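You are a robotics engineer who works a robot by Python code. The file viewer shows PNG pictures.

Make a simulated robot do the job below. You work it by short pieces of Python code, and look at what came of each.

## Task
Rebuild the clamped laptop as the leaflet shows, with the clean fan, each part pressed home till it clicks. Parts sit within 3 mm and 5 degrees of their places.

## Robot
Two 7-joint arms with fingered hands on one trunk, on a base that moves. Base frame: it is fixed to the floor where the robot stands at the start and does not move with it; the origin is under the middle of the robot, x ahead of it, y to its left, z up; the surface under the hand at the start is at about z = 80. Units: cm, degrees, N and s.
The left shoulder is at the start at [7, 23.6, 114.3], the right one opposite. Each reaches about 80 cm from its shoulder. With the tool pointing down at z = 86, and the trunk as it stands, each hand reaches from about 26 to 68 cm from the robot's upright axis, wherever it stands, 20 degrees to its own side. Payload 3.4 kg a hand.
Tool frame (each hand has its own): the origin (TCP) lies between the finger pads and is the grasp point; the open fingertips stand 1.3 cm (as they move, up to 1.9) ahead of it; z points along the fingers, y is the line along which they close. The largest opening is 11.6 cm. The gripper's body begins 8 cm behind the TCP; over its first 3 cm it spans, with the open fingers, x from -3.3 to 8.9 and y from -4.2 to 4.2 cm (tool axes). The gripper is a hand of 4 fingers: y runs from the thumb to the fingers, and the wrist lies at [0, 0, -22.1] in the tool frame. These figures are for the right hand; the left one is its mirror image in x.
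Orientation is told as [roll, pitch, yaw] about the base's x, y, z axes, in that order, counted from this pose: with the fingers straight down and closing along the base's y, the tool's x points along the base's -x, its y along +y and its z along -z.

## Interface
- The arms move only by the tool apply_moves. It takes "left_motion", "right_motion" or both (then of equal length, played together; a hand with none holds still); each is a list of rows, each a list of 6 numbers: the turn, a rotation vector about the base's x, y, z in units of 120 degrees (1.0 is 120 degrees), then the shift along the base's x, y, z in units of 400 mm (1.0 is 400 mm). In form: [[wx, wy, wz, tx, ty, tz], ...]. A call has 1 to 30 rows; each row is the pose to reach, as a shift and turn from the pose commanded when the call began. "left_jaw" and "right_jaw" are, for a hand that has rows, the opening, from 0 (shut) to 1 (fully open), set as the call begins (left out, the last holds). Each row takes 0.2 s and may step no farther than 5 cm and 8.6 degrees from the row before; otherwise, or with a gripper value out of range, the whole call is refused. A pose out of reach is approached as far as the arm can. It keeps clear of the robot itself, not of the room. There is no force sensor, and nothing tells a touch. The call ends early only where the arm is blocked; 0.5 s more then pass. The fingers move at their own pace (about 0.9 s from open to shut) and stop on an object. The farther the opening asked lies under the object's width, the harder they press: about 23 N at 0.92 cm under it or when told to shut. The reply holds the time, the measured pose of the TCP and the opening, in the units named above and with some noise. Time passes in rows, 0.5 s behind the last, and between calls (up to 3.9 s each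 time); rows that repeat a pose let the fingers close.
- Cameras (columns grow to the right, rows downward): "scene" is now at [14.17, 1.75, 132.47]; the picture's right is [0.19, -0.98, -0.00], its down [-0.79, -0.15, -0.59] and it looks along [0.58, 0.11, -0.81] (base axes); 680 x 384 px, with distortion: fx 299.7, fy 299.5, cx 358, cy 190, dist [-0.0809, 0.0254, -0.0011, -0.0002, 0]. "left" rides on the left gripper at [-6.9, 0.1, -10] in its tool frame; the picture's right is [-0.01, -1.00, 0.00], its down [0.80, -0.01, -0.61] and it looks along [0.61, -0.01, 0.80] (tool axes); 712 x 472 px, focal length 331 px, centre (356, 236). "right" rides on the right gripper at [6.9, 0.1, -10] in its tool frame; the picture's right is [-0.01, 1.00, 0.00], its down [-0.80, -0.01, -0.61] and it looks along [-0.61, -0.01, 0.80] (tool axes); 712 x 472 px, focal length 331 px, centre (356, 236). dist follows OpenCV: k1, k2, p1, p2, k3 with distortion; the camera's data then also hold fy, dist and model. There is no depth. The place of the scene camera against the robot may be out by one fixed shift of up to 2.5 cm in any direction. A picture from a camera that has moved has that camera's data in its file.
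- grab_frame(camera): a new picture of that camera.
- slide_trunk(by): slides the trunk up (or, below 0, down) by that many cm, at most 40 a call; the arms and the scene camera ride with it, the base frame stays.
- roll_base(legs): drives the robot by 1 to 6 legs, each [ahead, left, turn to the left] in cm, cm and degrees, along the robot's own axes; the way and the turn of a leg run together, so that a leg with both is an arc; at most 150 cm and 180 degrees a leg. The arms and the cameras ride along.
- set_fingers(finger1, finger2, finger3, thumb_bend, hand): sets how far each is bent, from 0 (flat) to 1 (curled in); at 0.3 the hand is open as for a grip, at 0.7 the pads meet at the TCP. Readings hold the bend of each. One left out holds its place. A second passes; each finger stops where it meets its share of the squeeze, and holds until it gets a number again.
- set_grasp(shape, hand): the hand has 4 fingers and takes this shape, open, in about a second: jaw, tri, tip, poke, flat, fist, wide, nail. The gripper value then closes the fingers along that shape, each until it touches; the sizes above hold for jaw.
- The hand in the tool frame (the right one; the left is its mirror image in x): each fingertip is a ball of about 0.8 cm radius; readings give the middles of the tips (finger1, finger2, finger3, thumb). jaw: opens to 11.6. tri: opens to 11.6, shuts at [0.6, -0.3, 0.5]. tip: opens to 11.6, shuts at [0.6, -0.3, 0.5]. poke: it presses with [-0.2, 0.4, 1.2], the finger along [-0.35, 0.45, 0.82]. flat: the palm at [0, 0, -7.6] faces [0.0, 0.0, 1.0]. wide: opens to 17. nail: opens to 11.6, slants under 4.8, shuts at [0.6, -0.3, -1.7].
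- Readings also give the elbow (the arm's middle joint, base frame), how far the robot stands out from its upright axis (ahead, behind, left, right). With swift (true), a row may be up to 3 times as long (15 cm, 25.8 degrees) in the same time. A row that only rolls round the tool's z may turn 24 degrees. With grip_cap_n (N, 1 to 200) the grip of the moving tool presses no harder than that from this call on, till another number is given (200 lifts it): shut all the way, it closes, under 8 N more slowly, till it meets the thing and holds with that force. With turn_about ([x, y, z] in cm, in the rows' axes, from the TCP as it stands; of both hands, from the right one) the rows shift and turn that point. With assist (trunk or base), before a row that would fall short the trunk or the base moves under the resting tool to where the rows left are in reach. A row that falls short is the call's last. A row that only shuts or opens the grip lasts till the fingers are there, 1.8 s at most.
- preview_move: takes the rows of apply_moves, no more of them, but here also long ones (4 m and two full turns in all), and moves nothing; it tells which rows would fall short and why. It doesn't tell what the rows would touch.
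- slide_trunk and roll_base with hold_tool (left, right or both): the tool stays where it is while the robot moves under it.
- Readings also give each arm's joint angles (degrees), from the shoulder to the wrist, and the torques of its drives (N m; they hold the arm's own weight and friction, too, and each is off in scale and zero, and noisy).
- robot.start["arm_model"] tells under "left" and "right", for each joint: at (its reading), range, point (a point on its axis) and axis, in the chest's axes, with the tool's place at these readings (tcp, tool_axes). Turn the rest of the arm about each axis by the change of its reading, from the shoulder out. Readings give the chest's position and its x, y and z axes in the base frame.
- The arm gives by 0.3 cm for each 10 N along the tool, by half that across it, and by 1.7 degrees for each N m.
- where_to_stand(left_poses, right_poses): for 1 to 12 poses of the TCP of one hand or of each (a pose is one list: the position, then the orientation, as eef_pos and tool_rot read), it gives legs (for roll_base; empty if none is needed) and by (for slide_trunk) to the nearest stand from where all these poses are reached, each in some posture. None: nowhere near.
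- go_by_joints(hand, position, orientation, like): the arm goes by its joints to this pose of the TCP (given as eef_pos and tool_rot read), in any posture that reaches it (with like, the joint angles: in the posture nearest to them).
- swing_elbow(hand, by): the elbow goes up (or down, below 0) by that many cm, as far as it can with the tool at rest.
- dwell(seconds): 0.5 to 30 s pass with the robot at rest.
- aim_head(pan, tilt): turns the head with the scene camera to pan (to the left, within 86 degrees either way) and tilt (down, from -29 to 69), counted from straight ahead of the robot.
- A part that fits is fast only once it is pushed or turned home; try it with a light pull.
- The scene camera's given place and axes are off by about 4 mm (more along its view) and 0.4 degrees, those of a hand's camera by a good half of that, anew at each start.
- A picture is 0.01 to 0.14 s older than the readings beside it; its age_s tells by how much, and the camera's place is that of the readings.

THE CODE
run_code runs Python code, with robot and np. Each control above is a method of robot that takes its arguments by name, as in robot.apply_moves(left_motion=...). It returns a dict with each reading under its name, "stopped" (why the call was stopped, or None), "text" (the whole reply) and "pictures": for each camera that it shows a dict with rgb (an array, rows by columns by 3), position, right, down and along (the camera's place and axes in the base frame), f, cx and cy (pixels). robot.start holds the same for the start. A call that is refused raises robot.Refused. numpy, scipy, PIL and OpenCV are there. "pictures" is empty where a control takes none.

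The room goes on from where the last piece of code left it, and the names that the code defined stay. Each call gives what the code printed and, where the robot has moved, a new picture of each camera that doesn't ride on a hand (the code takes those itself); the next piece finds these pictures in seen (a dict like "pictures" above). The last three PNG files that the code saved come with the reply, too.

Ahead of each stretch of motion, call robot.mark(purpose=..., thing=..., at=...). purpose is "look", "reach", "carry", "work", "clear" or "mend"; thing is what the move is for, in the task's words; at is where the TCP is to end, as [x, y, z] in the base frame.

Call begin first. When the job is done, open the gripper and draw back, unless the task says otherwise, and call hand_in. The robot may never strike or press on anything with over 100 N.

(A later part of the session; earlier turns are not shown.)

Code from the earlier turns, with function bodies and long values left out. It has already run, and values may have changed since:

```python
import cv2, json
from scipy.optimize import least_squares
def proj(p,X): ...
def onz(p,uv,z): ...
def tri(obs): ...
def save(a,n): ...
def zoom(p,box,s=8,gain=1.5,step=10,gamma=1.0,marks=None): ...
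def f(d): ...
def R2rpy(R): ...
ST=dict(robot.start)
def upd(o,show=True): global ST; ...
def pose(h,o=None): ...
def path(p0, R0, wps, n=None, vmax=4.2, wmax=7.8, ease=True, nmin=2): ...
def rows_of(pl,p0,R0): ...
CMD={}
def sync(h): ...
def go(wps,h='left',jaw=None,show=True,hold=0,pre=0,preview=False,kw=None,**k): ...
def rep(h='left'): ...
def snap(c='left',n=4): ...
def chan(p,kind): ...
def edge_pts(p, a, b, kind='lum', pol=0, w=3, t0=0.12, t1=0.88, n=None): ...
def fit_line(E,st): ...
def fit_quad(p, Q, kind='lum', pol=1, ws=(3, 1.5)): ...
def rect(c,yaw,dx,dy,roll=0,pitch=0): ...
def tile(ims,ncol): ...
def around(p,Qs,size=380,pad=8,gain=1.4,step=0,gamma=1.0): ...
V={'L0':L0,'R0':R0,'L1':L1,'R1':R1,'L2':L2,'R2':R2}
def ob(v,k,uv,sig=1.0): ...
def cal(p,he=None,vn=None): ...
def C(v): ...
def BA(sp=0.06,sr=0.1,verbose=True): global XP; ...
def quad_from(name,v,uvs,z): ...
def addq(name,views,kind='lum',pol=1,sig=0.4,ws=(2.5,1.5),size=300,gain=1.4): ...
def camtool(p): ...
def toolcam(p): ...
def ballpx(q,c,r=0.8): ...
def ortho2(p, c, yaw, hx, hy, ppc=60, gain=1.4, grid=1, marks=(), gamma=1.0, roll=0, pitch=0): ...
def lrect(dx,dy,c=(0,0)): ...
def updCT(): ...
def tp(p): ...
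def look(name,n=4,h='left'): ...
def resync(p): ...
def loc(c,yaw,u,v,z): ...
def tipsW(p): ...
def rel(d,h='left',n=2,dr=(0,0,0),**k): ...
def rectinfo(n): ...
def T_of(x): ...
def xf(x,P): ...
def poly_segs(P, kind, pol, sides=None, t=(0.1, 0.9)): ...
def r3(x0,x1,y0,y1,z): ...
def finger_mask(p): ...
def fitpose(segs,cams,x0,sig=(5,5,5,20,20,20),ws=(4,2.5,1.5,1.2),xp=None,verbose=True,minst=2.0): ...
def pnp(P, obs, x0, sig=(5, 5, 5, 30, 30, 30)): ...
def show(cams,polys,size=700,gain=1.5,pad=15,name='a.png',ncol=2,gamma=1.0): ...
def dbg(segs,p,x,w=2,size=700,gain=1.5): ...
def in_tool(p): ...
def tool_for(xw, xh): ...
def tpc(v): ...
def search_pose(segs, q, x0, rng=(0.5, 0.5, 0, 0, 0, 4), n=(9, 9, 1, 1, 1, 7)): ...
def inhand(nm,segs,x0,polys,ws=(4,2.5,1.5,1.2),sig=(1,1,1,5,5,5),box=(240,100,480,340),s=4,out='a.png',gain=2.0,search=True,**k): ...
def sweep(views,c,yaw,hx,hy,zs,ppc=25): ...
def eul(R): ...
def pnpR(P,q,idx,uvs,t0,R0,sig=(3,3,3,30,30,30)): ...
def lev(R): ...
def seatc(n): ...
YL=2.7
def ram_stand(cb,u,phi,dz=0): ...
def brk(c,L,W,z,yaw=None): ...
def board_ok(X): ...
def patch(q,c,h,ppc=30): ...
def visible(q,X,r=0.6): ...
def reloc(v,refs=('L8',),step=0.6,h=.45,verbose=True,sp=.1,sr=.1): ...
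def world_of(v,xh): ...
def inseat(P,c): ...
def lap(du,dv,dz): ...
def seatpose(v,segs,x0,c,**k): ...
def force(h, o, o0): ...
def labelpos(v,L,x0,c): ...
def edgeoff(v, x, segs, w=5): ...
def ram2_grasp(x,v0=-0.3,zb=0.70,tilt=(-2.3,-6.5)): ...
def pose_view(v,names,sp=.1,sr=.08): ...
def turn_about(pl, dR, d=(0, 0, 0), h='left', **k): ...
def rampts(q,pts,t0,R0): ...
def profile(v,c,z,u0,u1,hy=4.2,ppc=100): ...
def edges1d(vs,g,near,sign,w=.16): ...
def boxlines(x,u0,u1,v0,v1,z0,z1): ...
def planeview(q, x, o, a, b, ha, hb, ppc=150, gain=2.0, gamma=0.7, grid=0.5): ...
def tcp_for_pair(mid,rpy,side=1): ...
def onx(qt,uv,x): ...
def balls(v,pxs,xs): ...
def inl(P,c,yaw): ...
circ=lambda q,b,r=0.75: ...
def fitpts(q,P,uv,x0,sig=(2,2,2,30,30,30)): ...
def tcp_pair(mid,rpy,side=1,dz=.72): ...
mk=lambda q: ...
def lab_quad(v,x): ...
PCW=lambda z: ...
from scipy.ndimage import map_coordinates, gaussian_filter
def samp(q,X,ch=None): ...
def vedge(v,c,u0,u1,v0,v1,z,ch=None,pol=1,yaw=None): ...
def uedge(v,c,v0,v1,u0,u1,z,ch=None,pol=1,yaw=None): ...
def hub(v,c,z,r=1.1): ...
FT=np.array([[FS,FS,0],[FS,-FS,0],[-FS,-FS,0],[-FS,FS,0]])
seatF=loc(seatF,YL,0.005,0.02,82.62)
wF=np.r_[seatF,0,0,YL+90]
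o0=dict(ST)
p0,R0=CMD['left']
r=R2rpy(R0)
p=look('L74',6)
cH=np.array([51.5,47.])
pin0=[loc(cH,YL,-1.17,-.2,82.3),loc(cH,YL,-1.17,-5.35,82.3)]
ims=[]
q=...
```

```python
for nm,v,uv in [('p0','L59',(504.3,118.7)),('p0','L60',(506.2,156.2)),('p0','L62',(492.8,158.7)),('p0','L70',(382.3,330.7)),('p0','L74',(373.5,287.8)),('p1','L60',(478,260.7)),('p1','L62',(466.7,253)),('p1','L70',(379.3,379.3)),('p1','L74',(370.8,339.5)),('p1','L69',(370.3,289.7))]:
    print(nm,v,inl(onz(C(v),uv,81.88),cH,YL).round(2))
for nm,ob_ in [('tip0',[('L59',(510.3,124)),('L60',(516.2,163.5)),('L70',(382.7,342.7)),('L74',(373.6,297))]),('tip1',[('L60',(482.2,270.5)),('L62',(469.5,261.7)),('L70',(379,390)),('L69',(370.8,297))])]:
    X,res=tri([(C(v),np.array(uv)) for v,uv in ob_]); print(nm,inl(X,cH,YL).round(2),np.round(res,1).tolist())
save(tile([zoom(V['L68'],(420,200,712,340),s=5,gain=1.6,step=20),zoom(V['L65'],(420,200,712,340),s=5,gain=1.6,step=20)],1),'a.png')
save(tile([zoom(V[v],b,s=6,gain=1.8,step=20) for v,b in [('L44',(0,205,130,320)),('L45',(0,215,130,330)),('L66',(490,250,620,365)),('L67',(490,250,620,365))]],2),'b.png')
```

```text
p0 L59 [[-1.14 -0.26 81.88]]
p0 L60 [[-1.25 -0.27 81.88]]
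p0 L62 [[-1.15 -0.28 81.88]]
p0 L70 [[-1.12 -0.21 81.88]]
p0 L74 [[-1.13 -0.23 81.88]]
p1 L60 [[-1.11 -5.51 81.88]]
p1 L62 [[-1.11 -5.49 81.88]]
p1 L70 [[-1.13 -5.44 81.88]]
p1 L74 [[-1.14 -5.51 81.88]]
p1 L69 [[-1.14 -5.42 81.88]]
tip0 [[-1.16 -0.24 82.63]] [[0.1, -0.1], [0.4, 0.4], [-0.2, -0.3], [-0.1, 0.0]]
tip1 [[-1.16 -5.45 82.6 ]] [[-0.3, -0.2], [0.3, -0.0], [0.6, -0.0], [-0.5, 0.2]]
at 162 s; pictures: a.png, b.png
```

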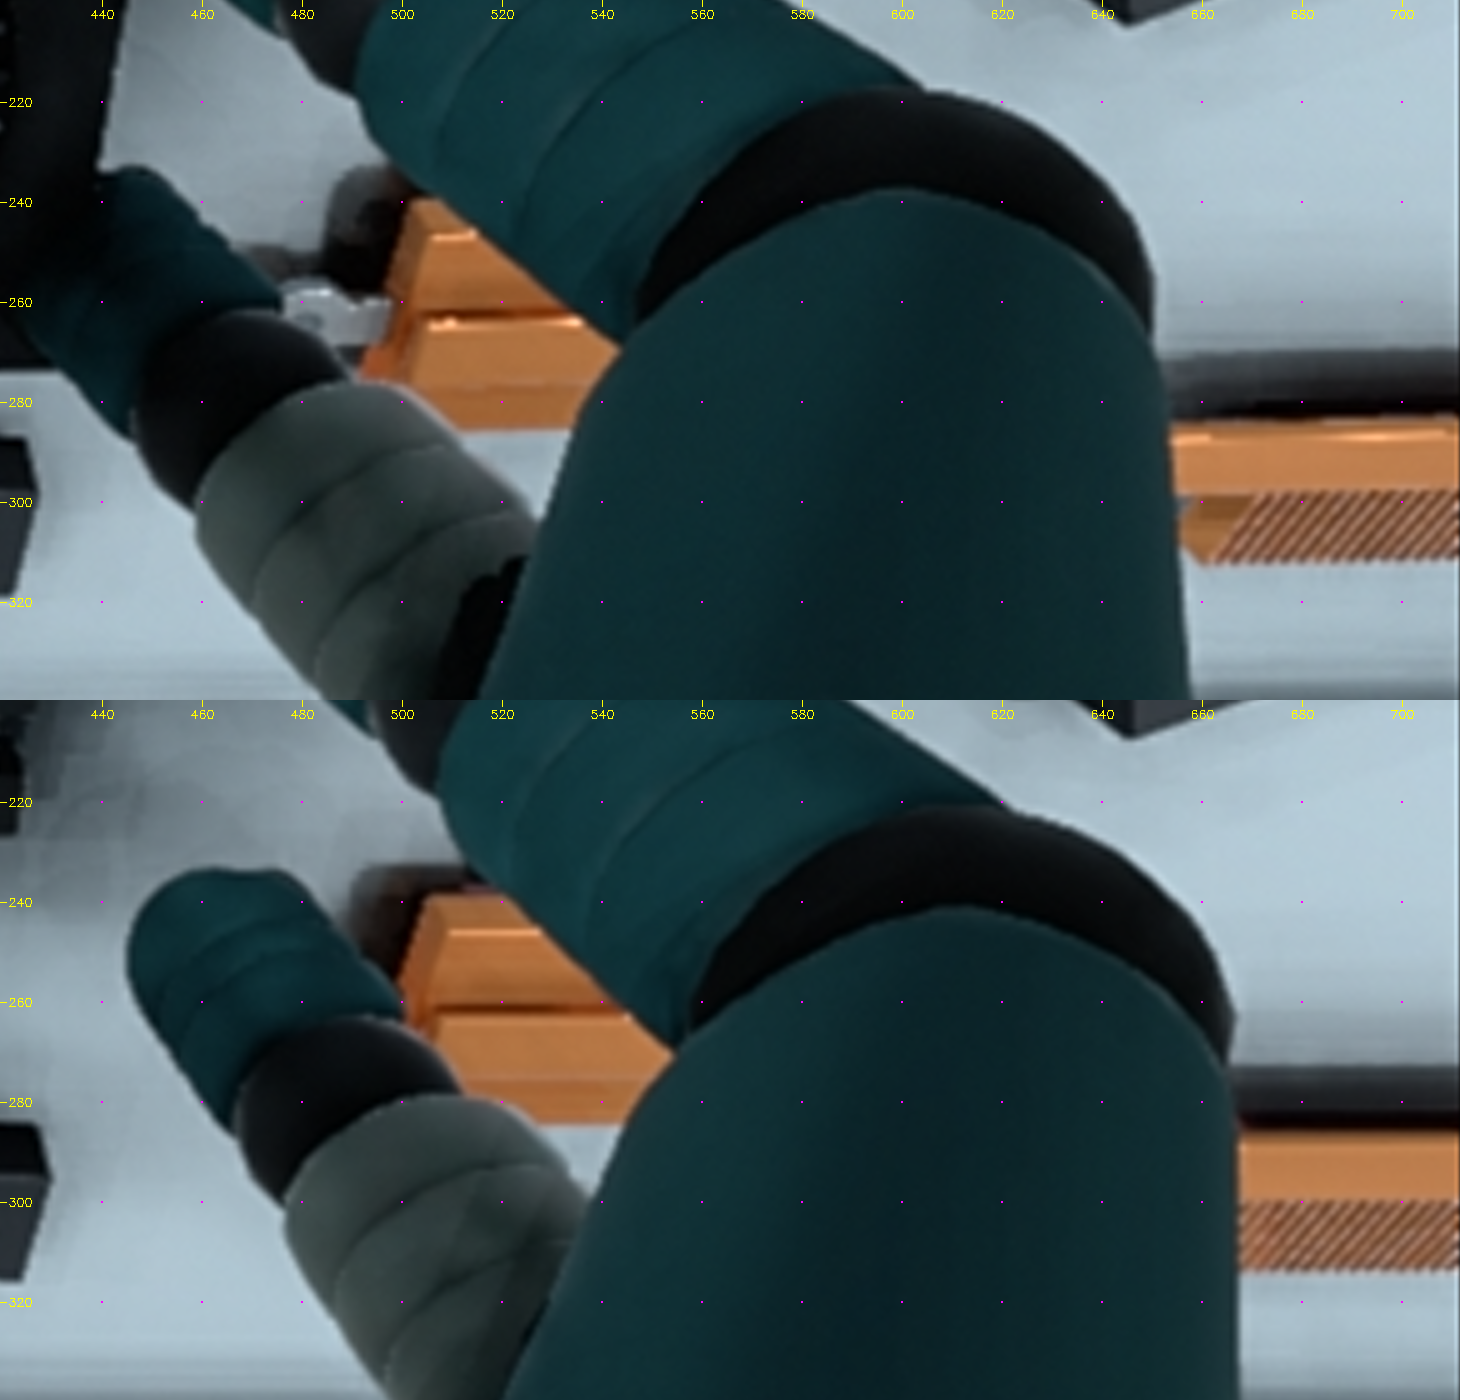

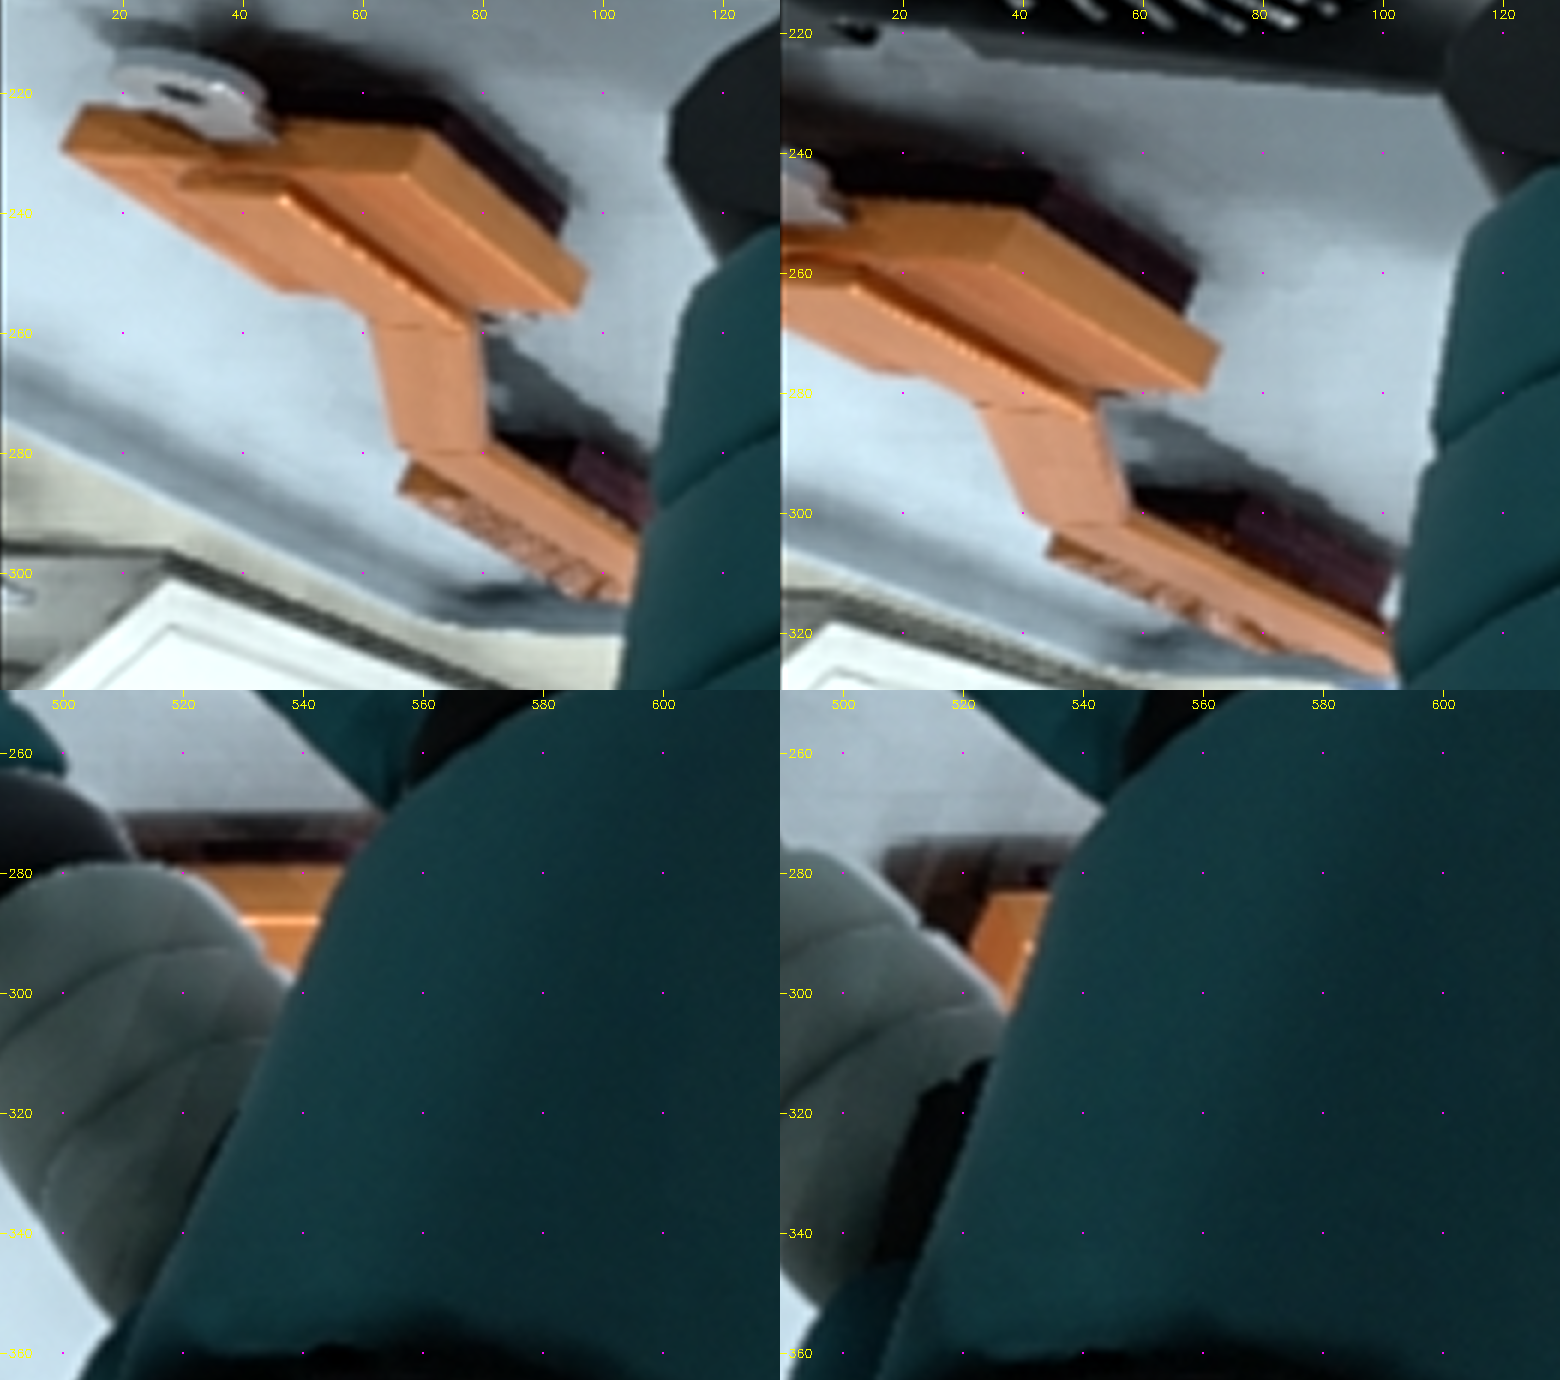

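```python
def fit_balls(v,c0=.7):
    qt=toolcam(V[v]); a=V[v]['rgb'].astype(np.float32); red=a[...,0]; out=[]
    for tip in V[v]['tips']:
        B=np.array([np.sign(tip[0])*1.9,tip[1],c0]); sg=np.sign(tip[1])
        for it in range(3):
            uv=proj(qt,B); dist=np.linalg.norm(B-qt['position']); rp_=.77*qt['f']/((B-qt['position'])@qt['along'])
            rays=[]
            for ang in np.radians(np.arange(-25,66,5)):   # inner-upper quarter of the round end
                dv=np.array([sg*np.cos(ang),-np.sin(ang)]); s=np.linspace(rp_-6,rp_+6,61); P=uv+s[:,None]*dv
                pr=gaussian_filter(map_coordinates(red,[P[:,1],P[:,0]],order=1),2); g=np.gradient(pr); i=g.argmax()
                if g[i]>1.0 and 3<i<57:
                    e=P[i]; d=qt['along']+qt['right']*(e[0]-qt['cx'])/qt['f']+qt['down']*(e[1]-qt['cy'])/qt['f']; rays.append(d/np.linalg.norm(d))
            rays=np.array(rays)
            if len(rays)<12: B=None; break
            f=lambda y:np.linalg.norm(np.cross(rays,np.array([B[0],y[0],y[1]])-qt['position']),axis=1)-RB
            r=least_squares(f,B[1:],loss='soft_l1',f_scale=.02); B=np.r_[B[0],r.x]
        out.append(None if B is None else np.r_[B,tip[1],r.fun.std()].round(2).tolist())
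    return out
for RB in (.75,.8):
    print('r',RB)
    for v in ('L65','L66','L56','L52','L50','L44'):
        print(v,fit_balls(v))
```

```text
r 0.75
L65 [[-1.9, 4.22, 0.66, 4.2, 0.01], [1.9, 4.26, 0.72, 4.19, 0.01], [1.9, -4.28, 0.72, -4.26, 0.01], [-1.9, -4.27, 0.6, -4.35, 0.01]]
L66 [None, None, [1.9, -4.29, 0.75, -4.26, 0.05], [-1.9, -4.27, 0.61, -4.35, 0.01]]
L56 [[-1.9, 2.25, 0.66, 2.34, 0.01], [1.9, 2.21, 0.74, 2.22, 0.01], [1.9, -2.22, 0.74, -2.14, 0.01], [-1.9, -2.23, 0.59, -2.2, 0.01]]
L52 [[-1.9, 2.26, 0.94, 2.35, 0.05], [1.9, 2.21, 0.72, 2.2, 0.05], [1.9, -2.25, 0.72, -2.27, 0.01], [-1.9, -2.24, 0.56, -2.31, 0.05]]
L50 [[-1.9, 2.56, 0.68, 2.65, 0.01], [1.9, 2.53, 0.69, 2.55, 0.01], None, [-1.9, -2.62, 0.63, -2.59, 0.02]]
L44 [[-1.9, 2.18, 0.64, 2.22, 0.01], None, [1.9, -2.24, 0.69, -2.11, 0.01], [-1.9, -2.21, 0.65, -2.13, 0.0]]
r 0.8
L65 [[-1.9, 4.27, 0.63, 4.2, 0.01], [1.9, 4.31, 0.69, 4.19, 0.01], [1.9, -4.33, 0.69, -4.26, 0.01], [-1.9, -4.32, 0.56, -4.35, 0.01]]
L66 [None, None, [1.9, -4.33, 0.71, -4.26, 0.0], [-1.9, -4.32, 0.58, -4.35, 0.02]]
L56 [[-1.9, 2.3, 0.63, 2.34, 0.01], [1.9, 2.25, 0.71, 2.22, 0.01], [1.9, -2.27, 0.72, -2.14, 0.01], [-1.9, -2.28, 0.58, -2.2, 0.01]]
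L52 [[-1.9, 2.31, 0.85, 2.35, 0.03], [1.9, 2.26, 0.69, 2.2, 0.0], [1.9, -2.3, 0.7, -2.27, 0.01], [-1.9, -2.3, 0.56, -2.31, 0.04]]
L50 [[-1.9, 2.6, 0.63, 2.65, 0.01], [1.9, 2.58, 0.65, 2.55, 0.0], None, [-1.9, -2.67, 0.62, -2.59, 0.02]]
L44 [[-1.9, 2.24, 0.6, 2.22, 0.01], None, [1.9, -2.29, 0.66, -2.11, 0.01], [-1.9, -2.26, 0.61, -2.13, 0.01]]
at 162 s; pictures: none, as the robot has not moved
```

```python
p0,R0=CMD['left']
cP=np.array([53.5,9.5]); G=loc(cP,YL,0.857,-0.715,82.1); yp=80.8
H=G+[0.1,0.1,3.4]
wps=[(p0+[0.5,-5,1.3],(0,0,92)),((52.5,28,88.3),(0,0,86)),(H+[-.2,3,1.3],(0,0,81.5)),(H,(0,0,yp))]
robot.mark(purpose='reach',thing='heat pipe',at=[float(v) for v in G])
o=go(wps,jaw=2.1/11.6,kw=dict(grip_cap_n=10))
p=look('L75',6); look('R75',4,'right')
save(zoom(p,(0,0,712,472),s=2,gain=1.3,step=0),'a.png')
```

```text
t 165.5 stop None | pos [54.3, 8.93, 85.47] [0.0, -0.1, 80.7] err [-0.19  0.   -0.03] w 2.14 
   q [101.3, 43.0, -114.2, 108.6, -87.4, 71.8, 54.0] tau [9.52, 0.51, 6.4, 0.91, 0.14, -0.16, -0.25] 
   bend [0.63, 0.63, 0.63, 0.63] tips [[-1.94, 1.77, 0.5], [1.86, 1.86, 0.52], [1.91, -1.87, 0.4], [-1.88, -1.72, 0.58]]
L75 cam-derived tcp [54.48  8.82 85.5 ] [-0.12 -0.1  80.6 ] cmd [54.49  8.93 85.5 ] [ 0.   0.  80.8]
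R75 cam-derived tcp [ 42.91 -41.03  93.95] [-0.17  0.01 87.95] cmd [ 43. -41.  94.] [ 0.  0. 88.]
at 166 s; pictures: scene, a.png
```

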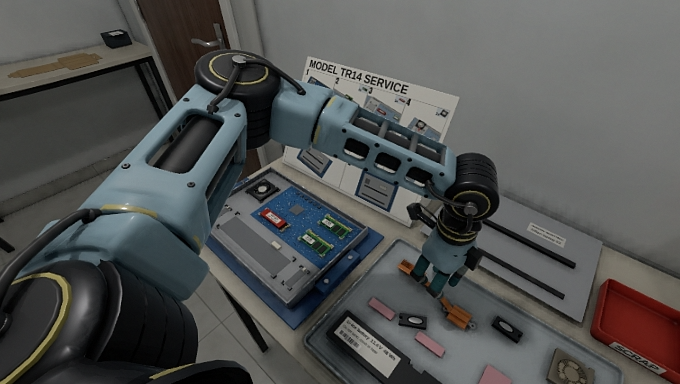

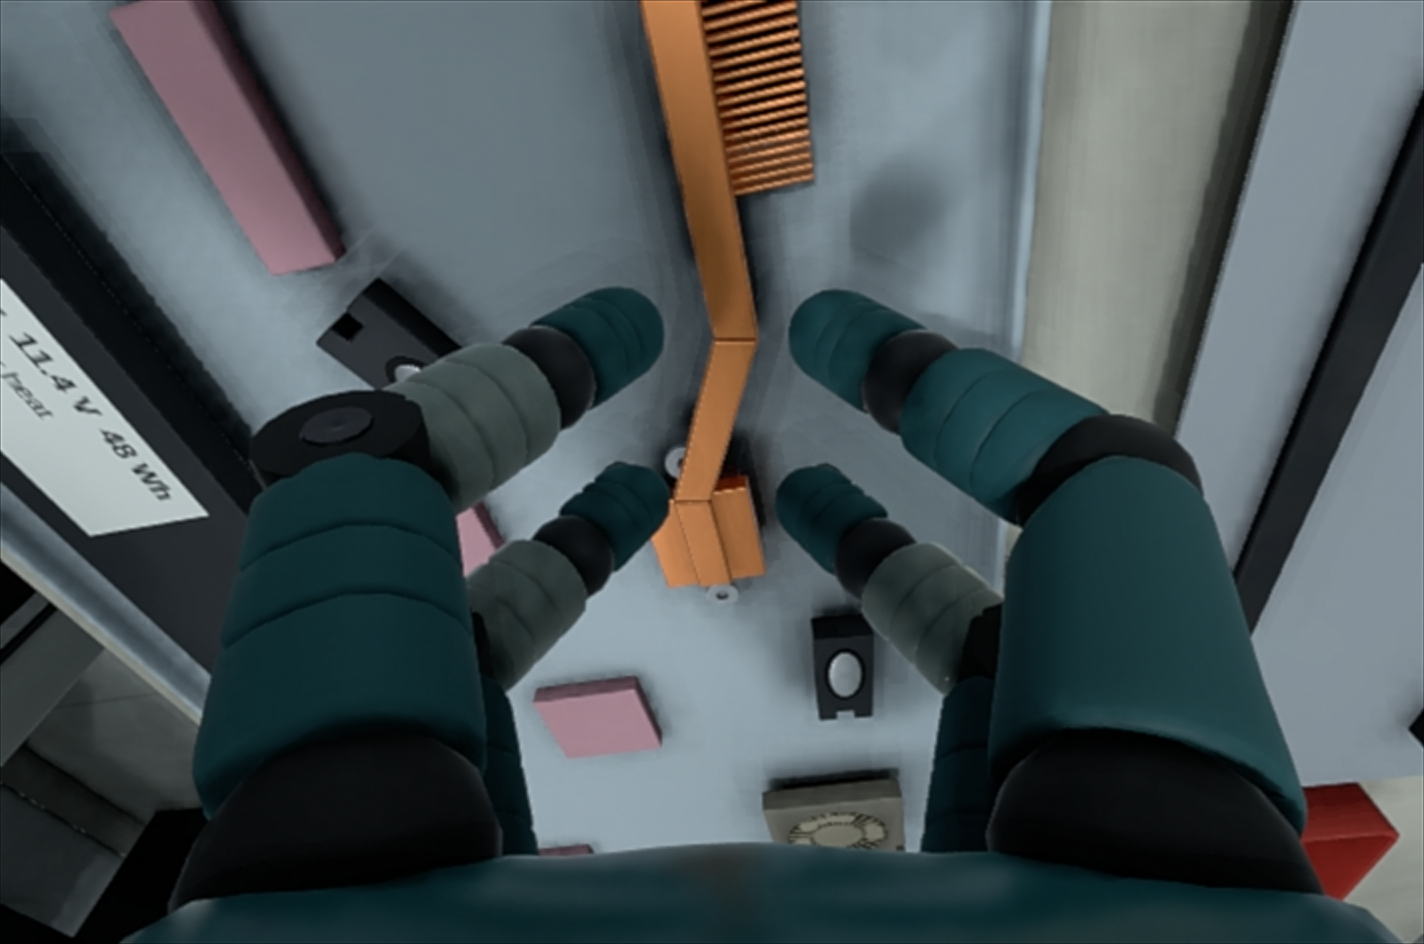

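```python
save(tile([zoom(V['L75'],(315,205,395,310),s=9,gain=1.4,step=5),zoom(V['L75'],(335,75,415,180),s=9,gain=1.4,step=5)],2),'a.png')
save(tile([zoom(V['L9'],(345,0,535,95),s=8,gain=1.3,step=5),zoom(V['L20'],(350,5,540,115),s=8,gain=1.3,step=5)],1),'b.png')
save(zoom(V['L44'],(0,205,115,315),s=12,gain=1.5,step=5),'c.png')
```

```text
at 166 s; pictures: a.png, b.png, c.png
```

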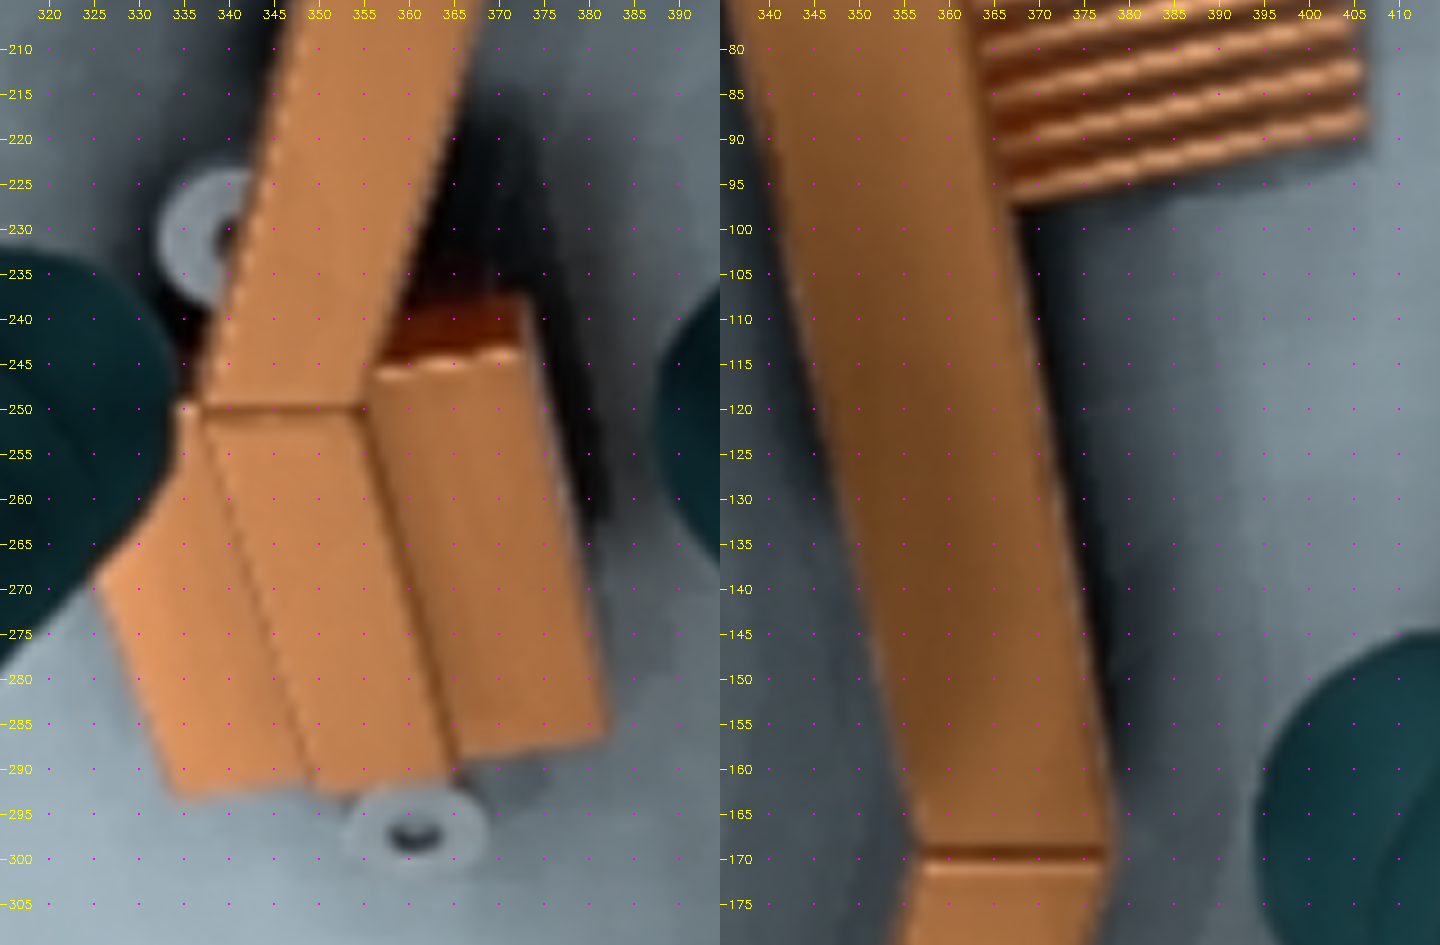

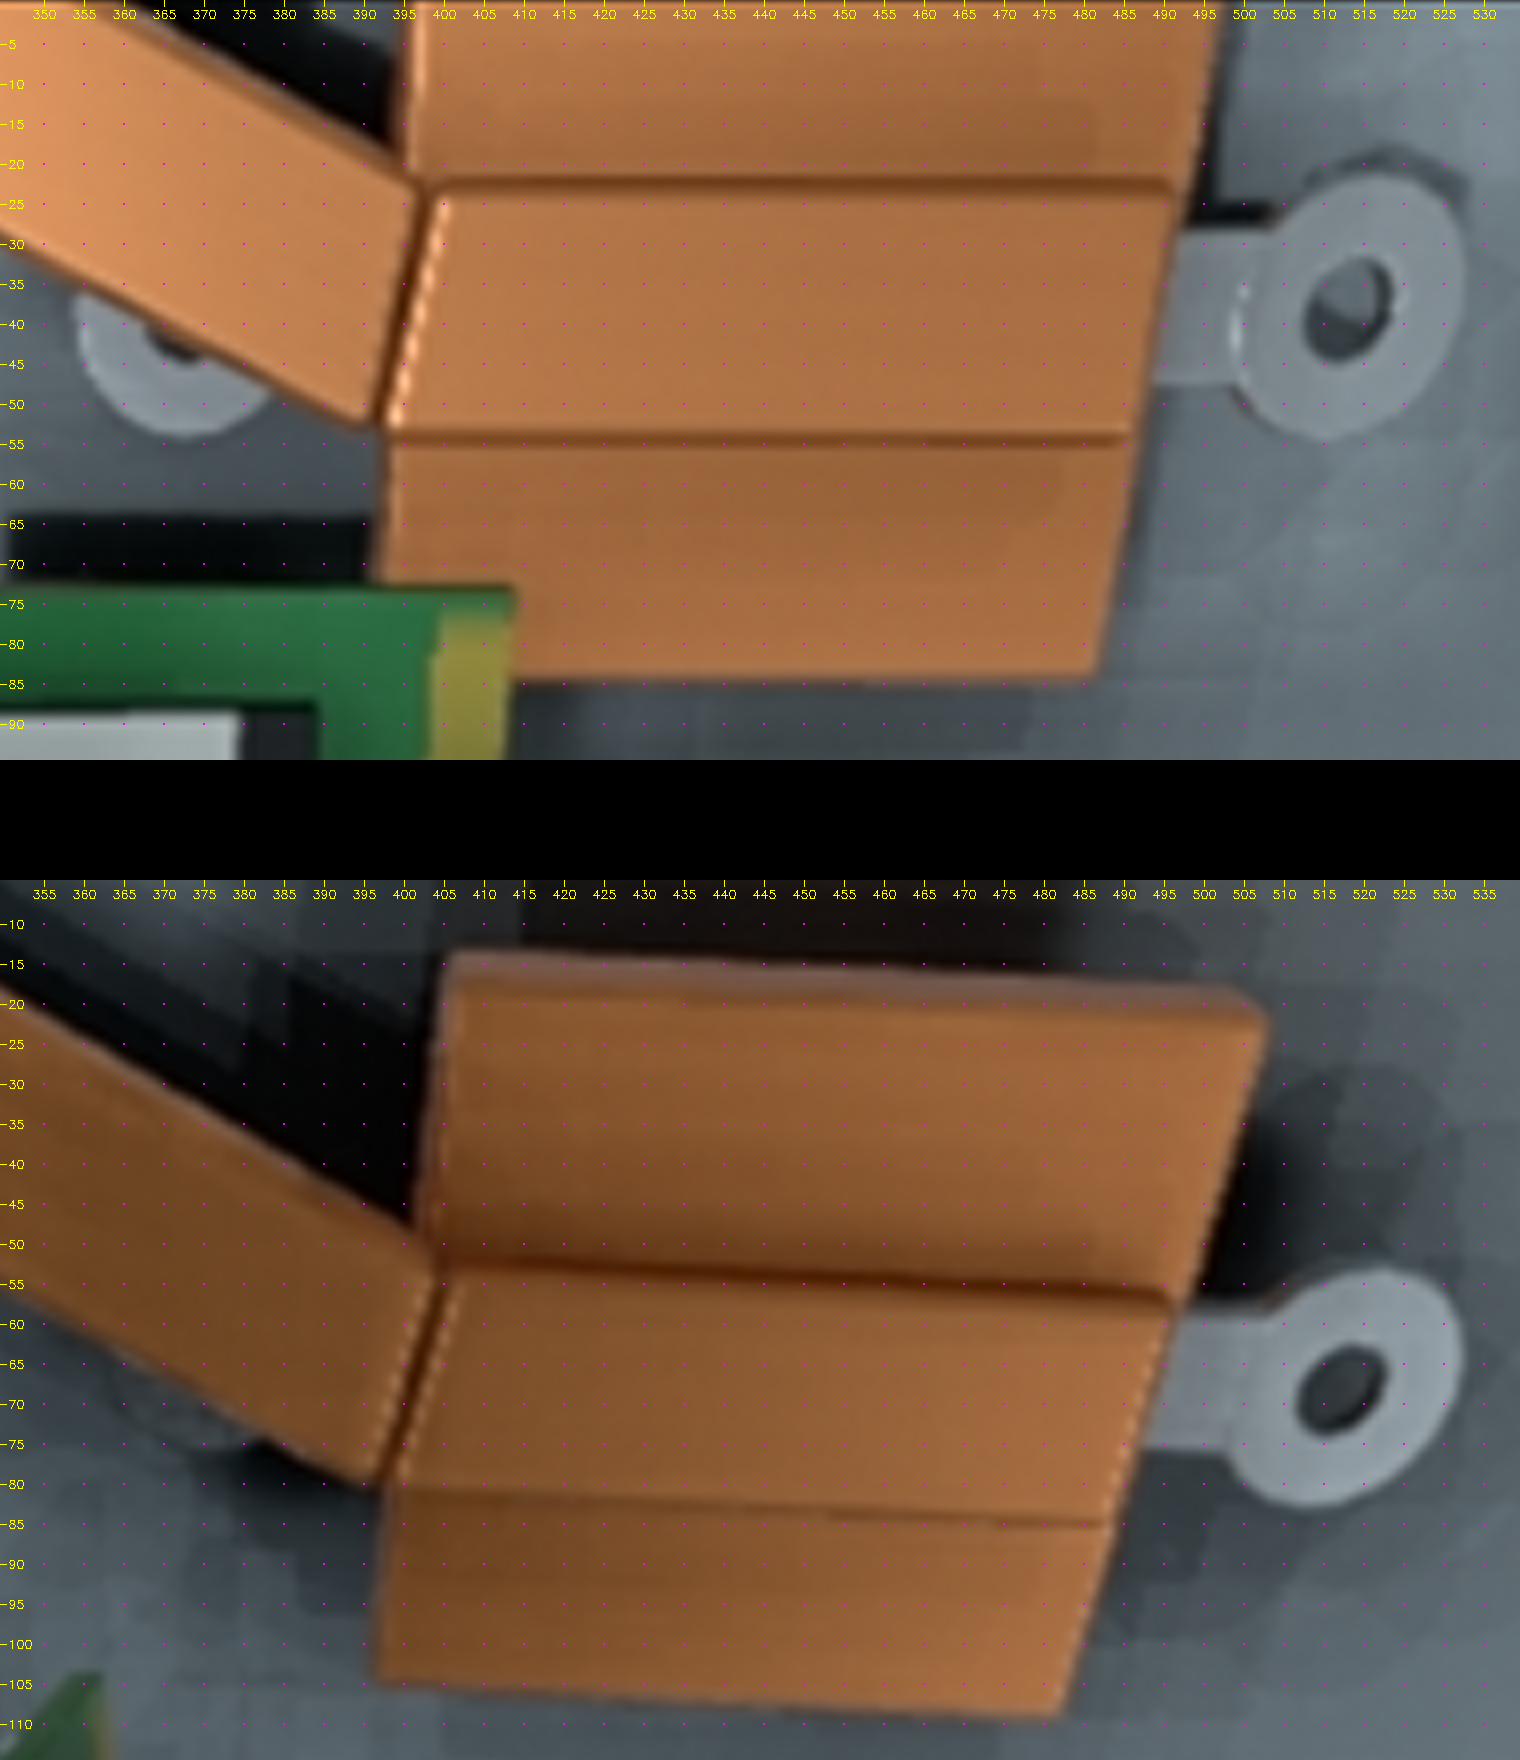

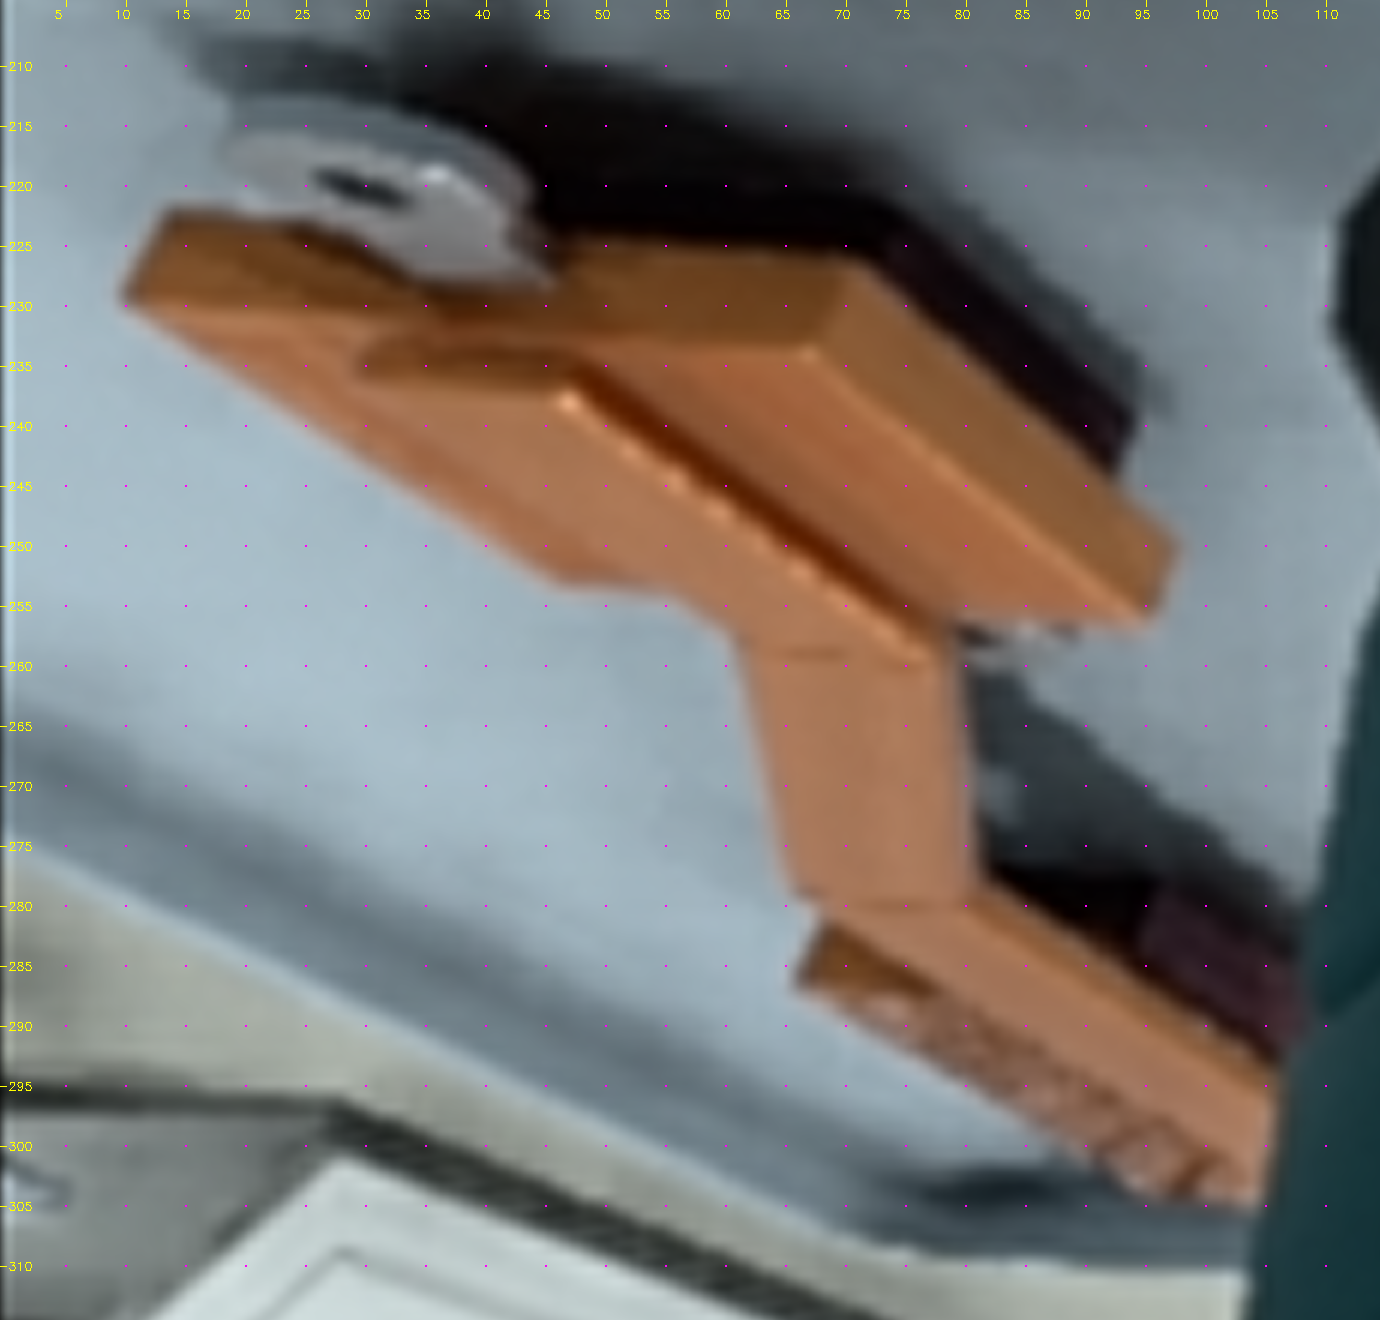

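```python
def HP(m):
    a,b,hp,w,t,kx,ky,e,ze,fx,fy,fz=m; k=w*np.tan(np.arctan2(kx,ky-b)/2)
    D={'FL':(a,b,0),'FR':(a,-b,0),'NR':(-a,-b,0),'NL':(-a,b,0),'pf':(w,-b,t),'pn':(-w,-b,t),'k0n':(-w,b+k,t),'k0f':(w,b-k,t),'k1n':(kx-w,ky+k,t),'k1f':(kx+w,ky-k,t),'eR':(0,-e,-ze),'eL':(0,e,-ze),'fin':(fx,fy,fz)}
    for n in ('FL','FR','NR','NL'): D[n+'b']=D[n][:2]+(-hp,)
    return {n:np.array(v,float) for n,v in D.items()}
OB={'L75':dict(FL=(372.7,243.2),FLb=(372.7,237.2),FR=(382.2,286.8),NR=(333.8,293.5),pn=(349.5,293),pf=(364.5,291.5),k0n=(336.7,250.3),k0f=(355.3,250),k1n=(356.5,169.7),k1f=(378.2,169.6),eR=(360.5,297.3),eL=(341.3,231),fin=(406.7,89.3)),
'L9':dict(NR=(481.7,84.3),k0f=(397.7,22.8),k0n=(391.8,53.5),pf=(491.3,23.2),pn=(486,53.8),eR=(513,38.2),eL=(368,37.7)),
'L20':dict(FL=(405.5,17),FLb=(406,13),FR=(508.3,21.8),FRb=(504,17.8),NR=(481.8,109.3),NL=(396,104.7),k0f=(404.3,54),k0n=(397,80.7),pf=(496.5,58.5),pn=(488,85),eR=(517.2,68.3)),
'L44':dict(FR=(9.7,229.5),FRb=(13.5,222),NR=(67.3,233.6),NRb=(71,226),NL=(95.5,256.7),NLb=(98,249.7),FL=(46,253),pf=(29,235.8),pn=(46.7,237.5),k0f=(61,258),k0n=(77.5,259.7),k1f=(65.5,279.5),k1n=(80.7,280),eR=(29.7,220.2),fin=(65.7,286.7))}
def fit_hp():
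    vs=list(OB); m0=np.array([1.52,1.7,.5,.5,.25,1.95,6,2.61,.15,4.05,9,.2]); x0=np.array([53.15,2.7,81.3,0,0,2.7])
    def f(y):
        m=y[:12]; x=y[12:18]; D=HP(m); e=[]
        for i,v in enumerate(vs):
            q=dict(C(v)); q['position']=q['position']+y[18+3*i:21+3*i]
            e.append((proj(q,xf(x,np.array([D[n] for n in OB[v]])))-np.array(list(OB[v].values()))).ravel()/.5)
        return np.r_[np.concatenate(e),y[18:]/.09,x[3:5]/1.0,(m[7]-2.61)/.015]
    r=least_squares(f,np.r_[m0,x0,np.zeros(3*len(vs))]); sd=np.sqrt(np.diag(np.linalg.inv(r.jac.T@r.jac)))
    print('m',r.x[:12].round(3),'\nsd',sd[:12].round(3),'\nx',r.x[12:18].round(2),sd[12:18].round(2),'\noff',r.x[18:].round(2),'rms',r.fun.std().round(2)); return r.x
yh=fit_hp(); mH=yh[:12]; DH=HP(mH)
xH=yh[12:18].copy(); xH[:3]-=yh[18:21]   # in the frame of view L75
print(xH.round(2))
```

```text
m [ 1.485  1.663  0.533  0.457  0.223  1.985  6.083  2.618  0.242  4.116  9.047 -0.059] 
sd [0.007 0.007 0.02  0.005 0.015 0.021 0.03  0.011 0.022 0.032 0.044 0.053] 
x [53.1   2.85 81.45 -0.12 -0.77  2.69] [0.05 0.05 0.06 0.19 0.29 0.1 ] 
off [-0.03 -0.02  0.01 -0.06  0.06  0.1  -0.03  0.02 -0.15  0.12 -0.05  0.03] rms 1.26
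[53.14  2.87 81.44 -0.12 -0.77  2.69]
at 166 s; pictures: none, as the robot has not moved
```

```python
G=xf(xH,np.array([[1.587,6.168,.11]]))[0]+[0,0,.65]; print(G)
t,R=tpc('L75'); e=t-CMD['left'][0]; print(e)
rg=(0,0,80.75)
robot.mark(purpose='reach',thing='heat pipe',at=[float(v) for v in G])
o0=dict(ST)
o=go([(G-e+[0,0,1.5],rg),(G-e,rg)],n=5)
print(force('left',ST,o0))
p=look('L76',6); q=C('L76')
PIPE=lambda D:[D['pn'],D['k0n'],D['k1n'],D['k1n']*[1,0,1]+[0,14.3,0],D['k1f']*[1,0,1]+[0,14.3,0],D['k1f'],D['k0f'],D['pf']]
mkH=lambda q,x:[proj(q,xf(x,np.array(PIPE(DH)))),proj(q,xf(x,np.array([DH[n] for n in ('FL','FR','NR','NL')])))]+[proj(q,xf(x,DH[n]+.2*np.c_[np.cos(np.linspace(0,6.3,12)),np.sin(np.linspace(0,6.3,12)),np.zeros(12)])) for n in ('eR','eL')]
save(zoom(p,(270,0,450,360),s=4,gain=1.4,step=10,marks=mkH(q,xH)),'a.png')
```

```text
[54.43094041  9.10328744 82.2075537 ]
[-0.01210203 -0.10369102 -0.00432694]
t 166.9 stop None | pos [54.34, 9.12, 82.24] [0.0, -0.2, 80.7] err [-0.1  -0.09  0.03] w 2.14 
   q [98.7, 41.8, -117.0, 107.0, -90.0, 67.8, 54.3] tau [9.49, -0.31, 5.97, 1.6, 0.1, -0.2, -0.18] 
   bend [0.63, 0.63, 0.63, 0.63] tips [[-1.94, 1.77, 0.5], [1.86, 1.86, 0.52], [1.91, -1.87, 0.4], [-1.88, -1.72, 0.58]]
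[0.7 1.  0.9]
L76 cam-derived tcp [54.4   9.05 82.3 ] [-0.02 -0.07 80.64] cmd [54.44  9.21 82.21] [ 0.    0.   80.75]
at 167 s; pictures: scene, a.png
```

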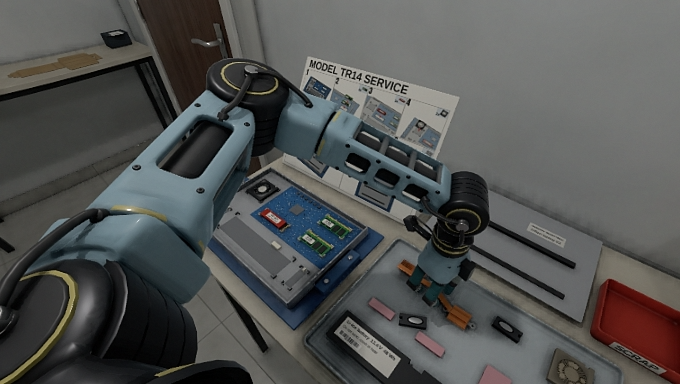

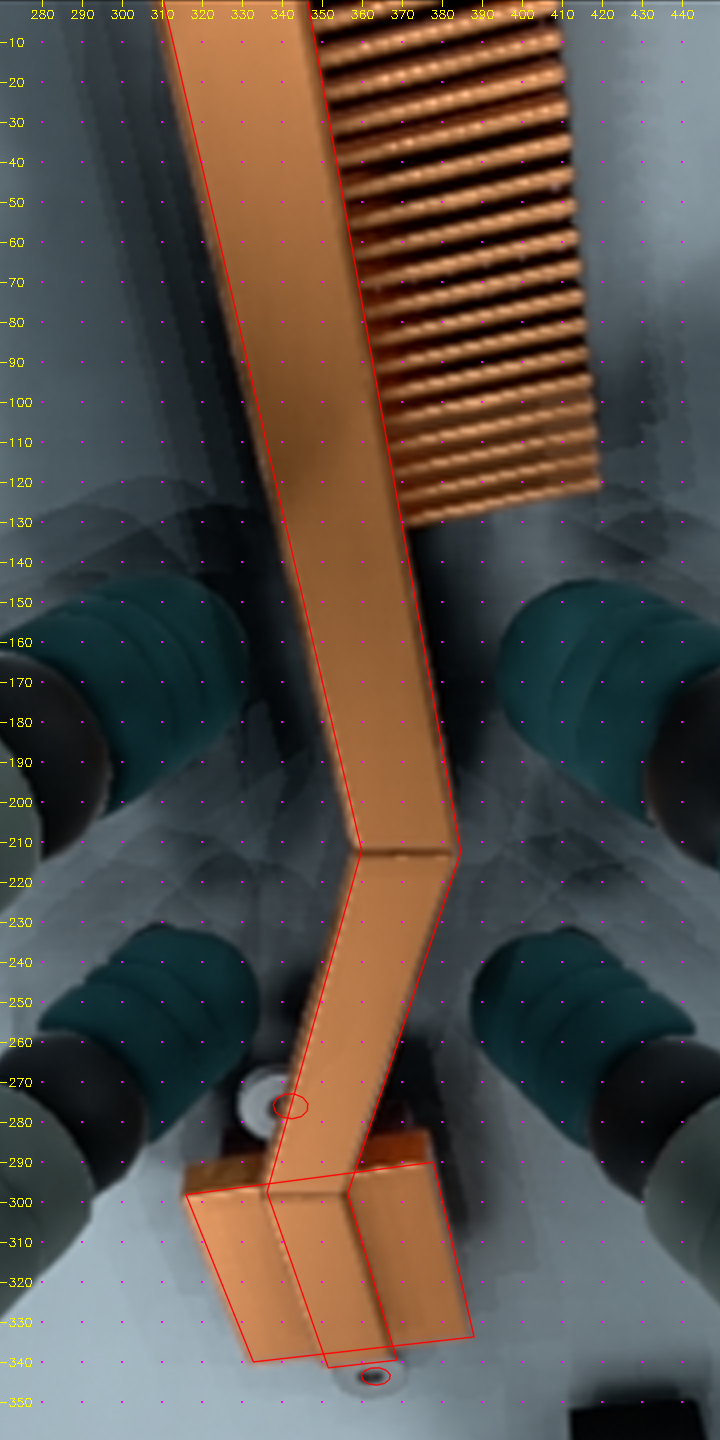

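```python
save(tile([zoom(V['L76'],(308,260,398,355),s=9,gain=1.5,step=5),zoom(V['L76'],(345,112,425,222),s=8,gain=1.5,step=5)],2),'a.png')
```

```text
at 167 s; pictures: a.png
```

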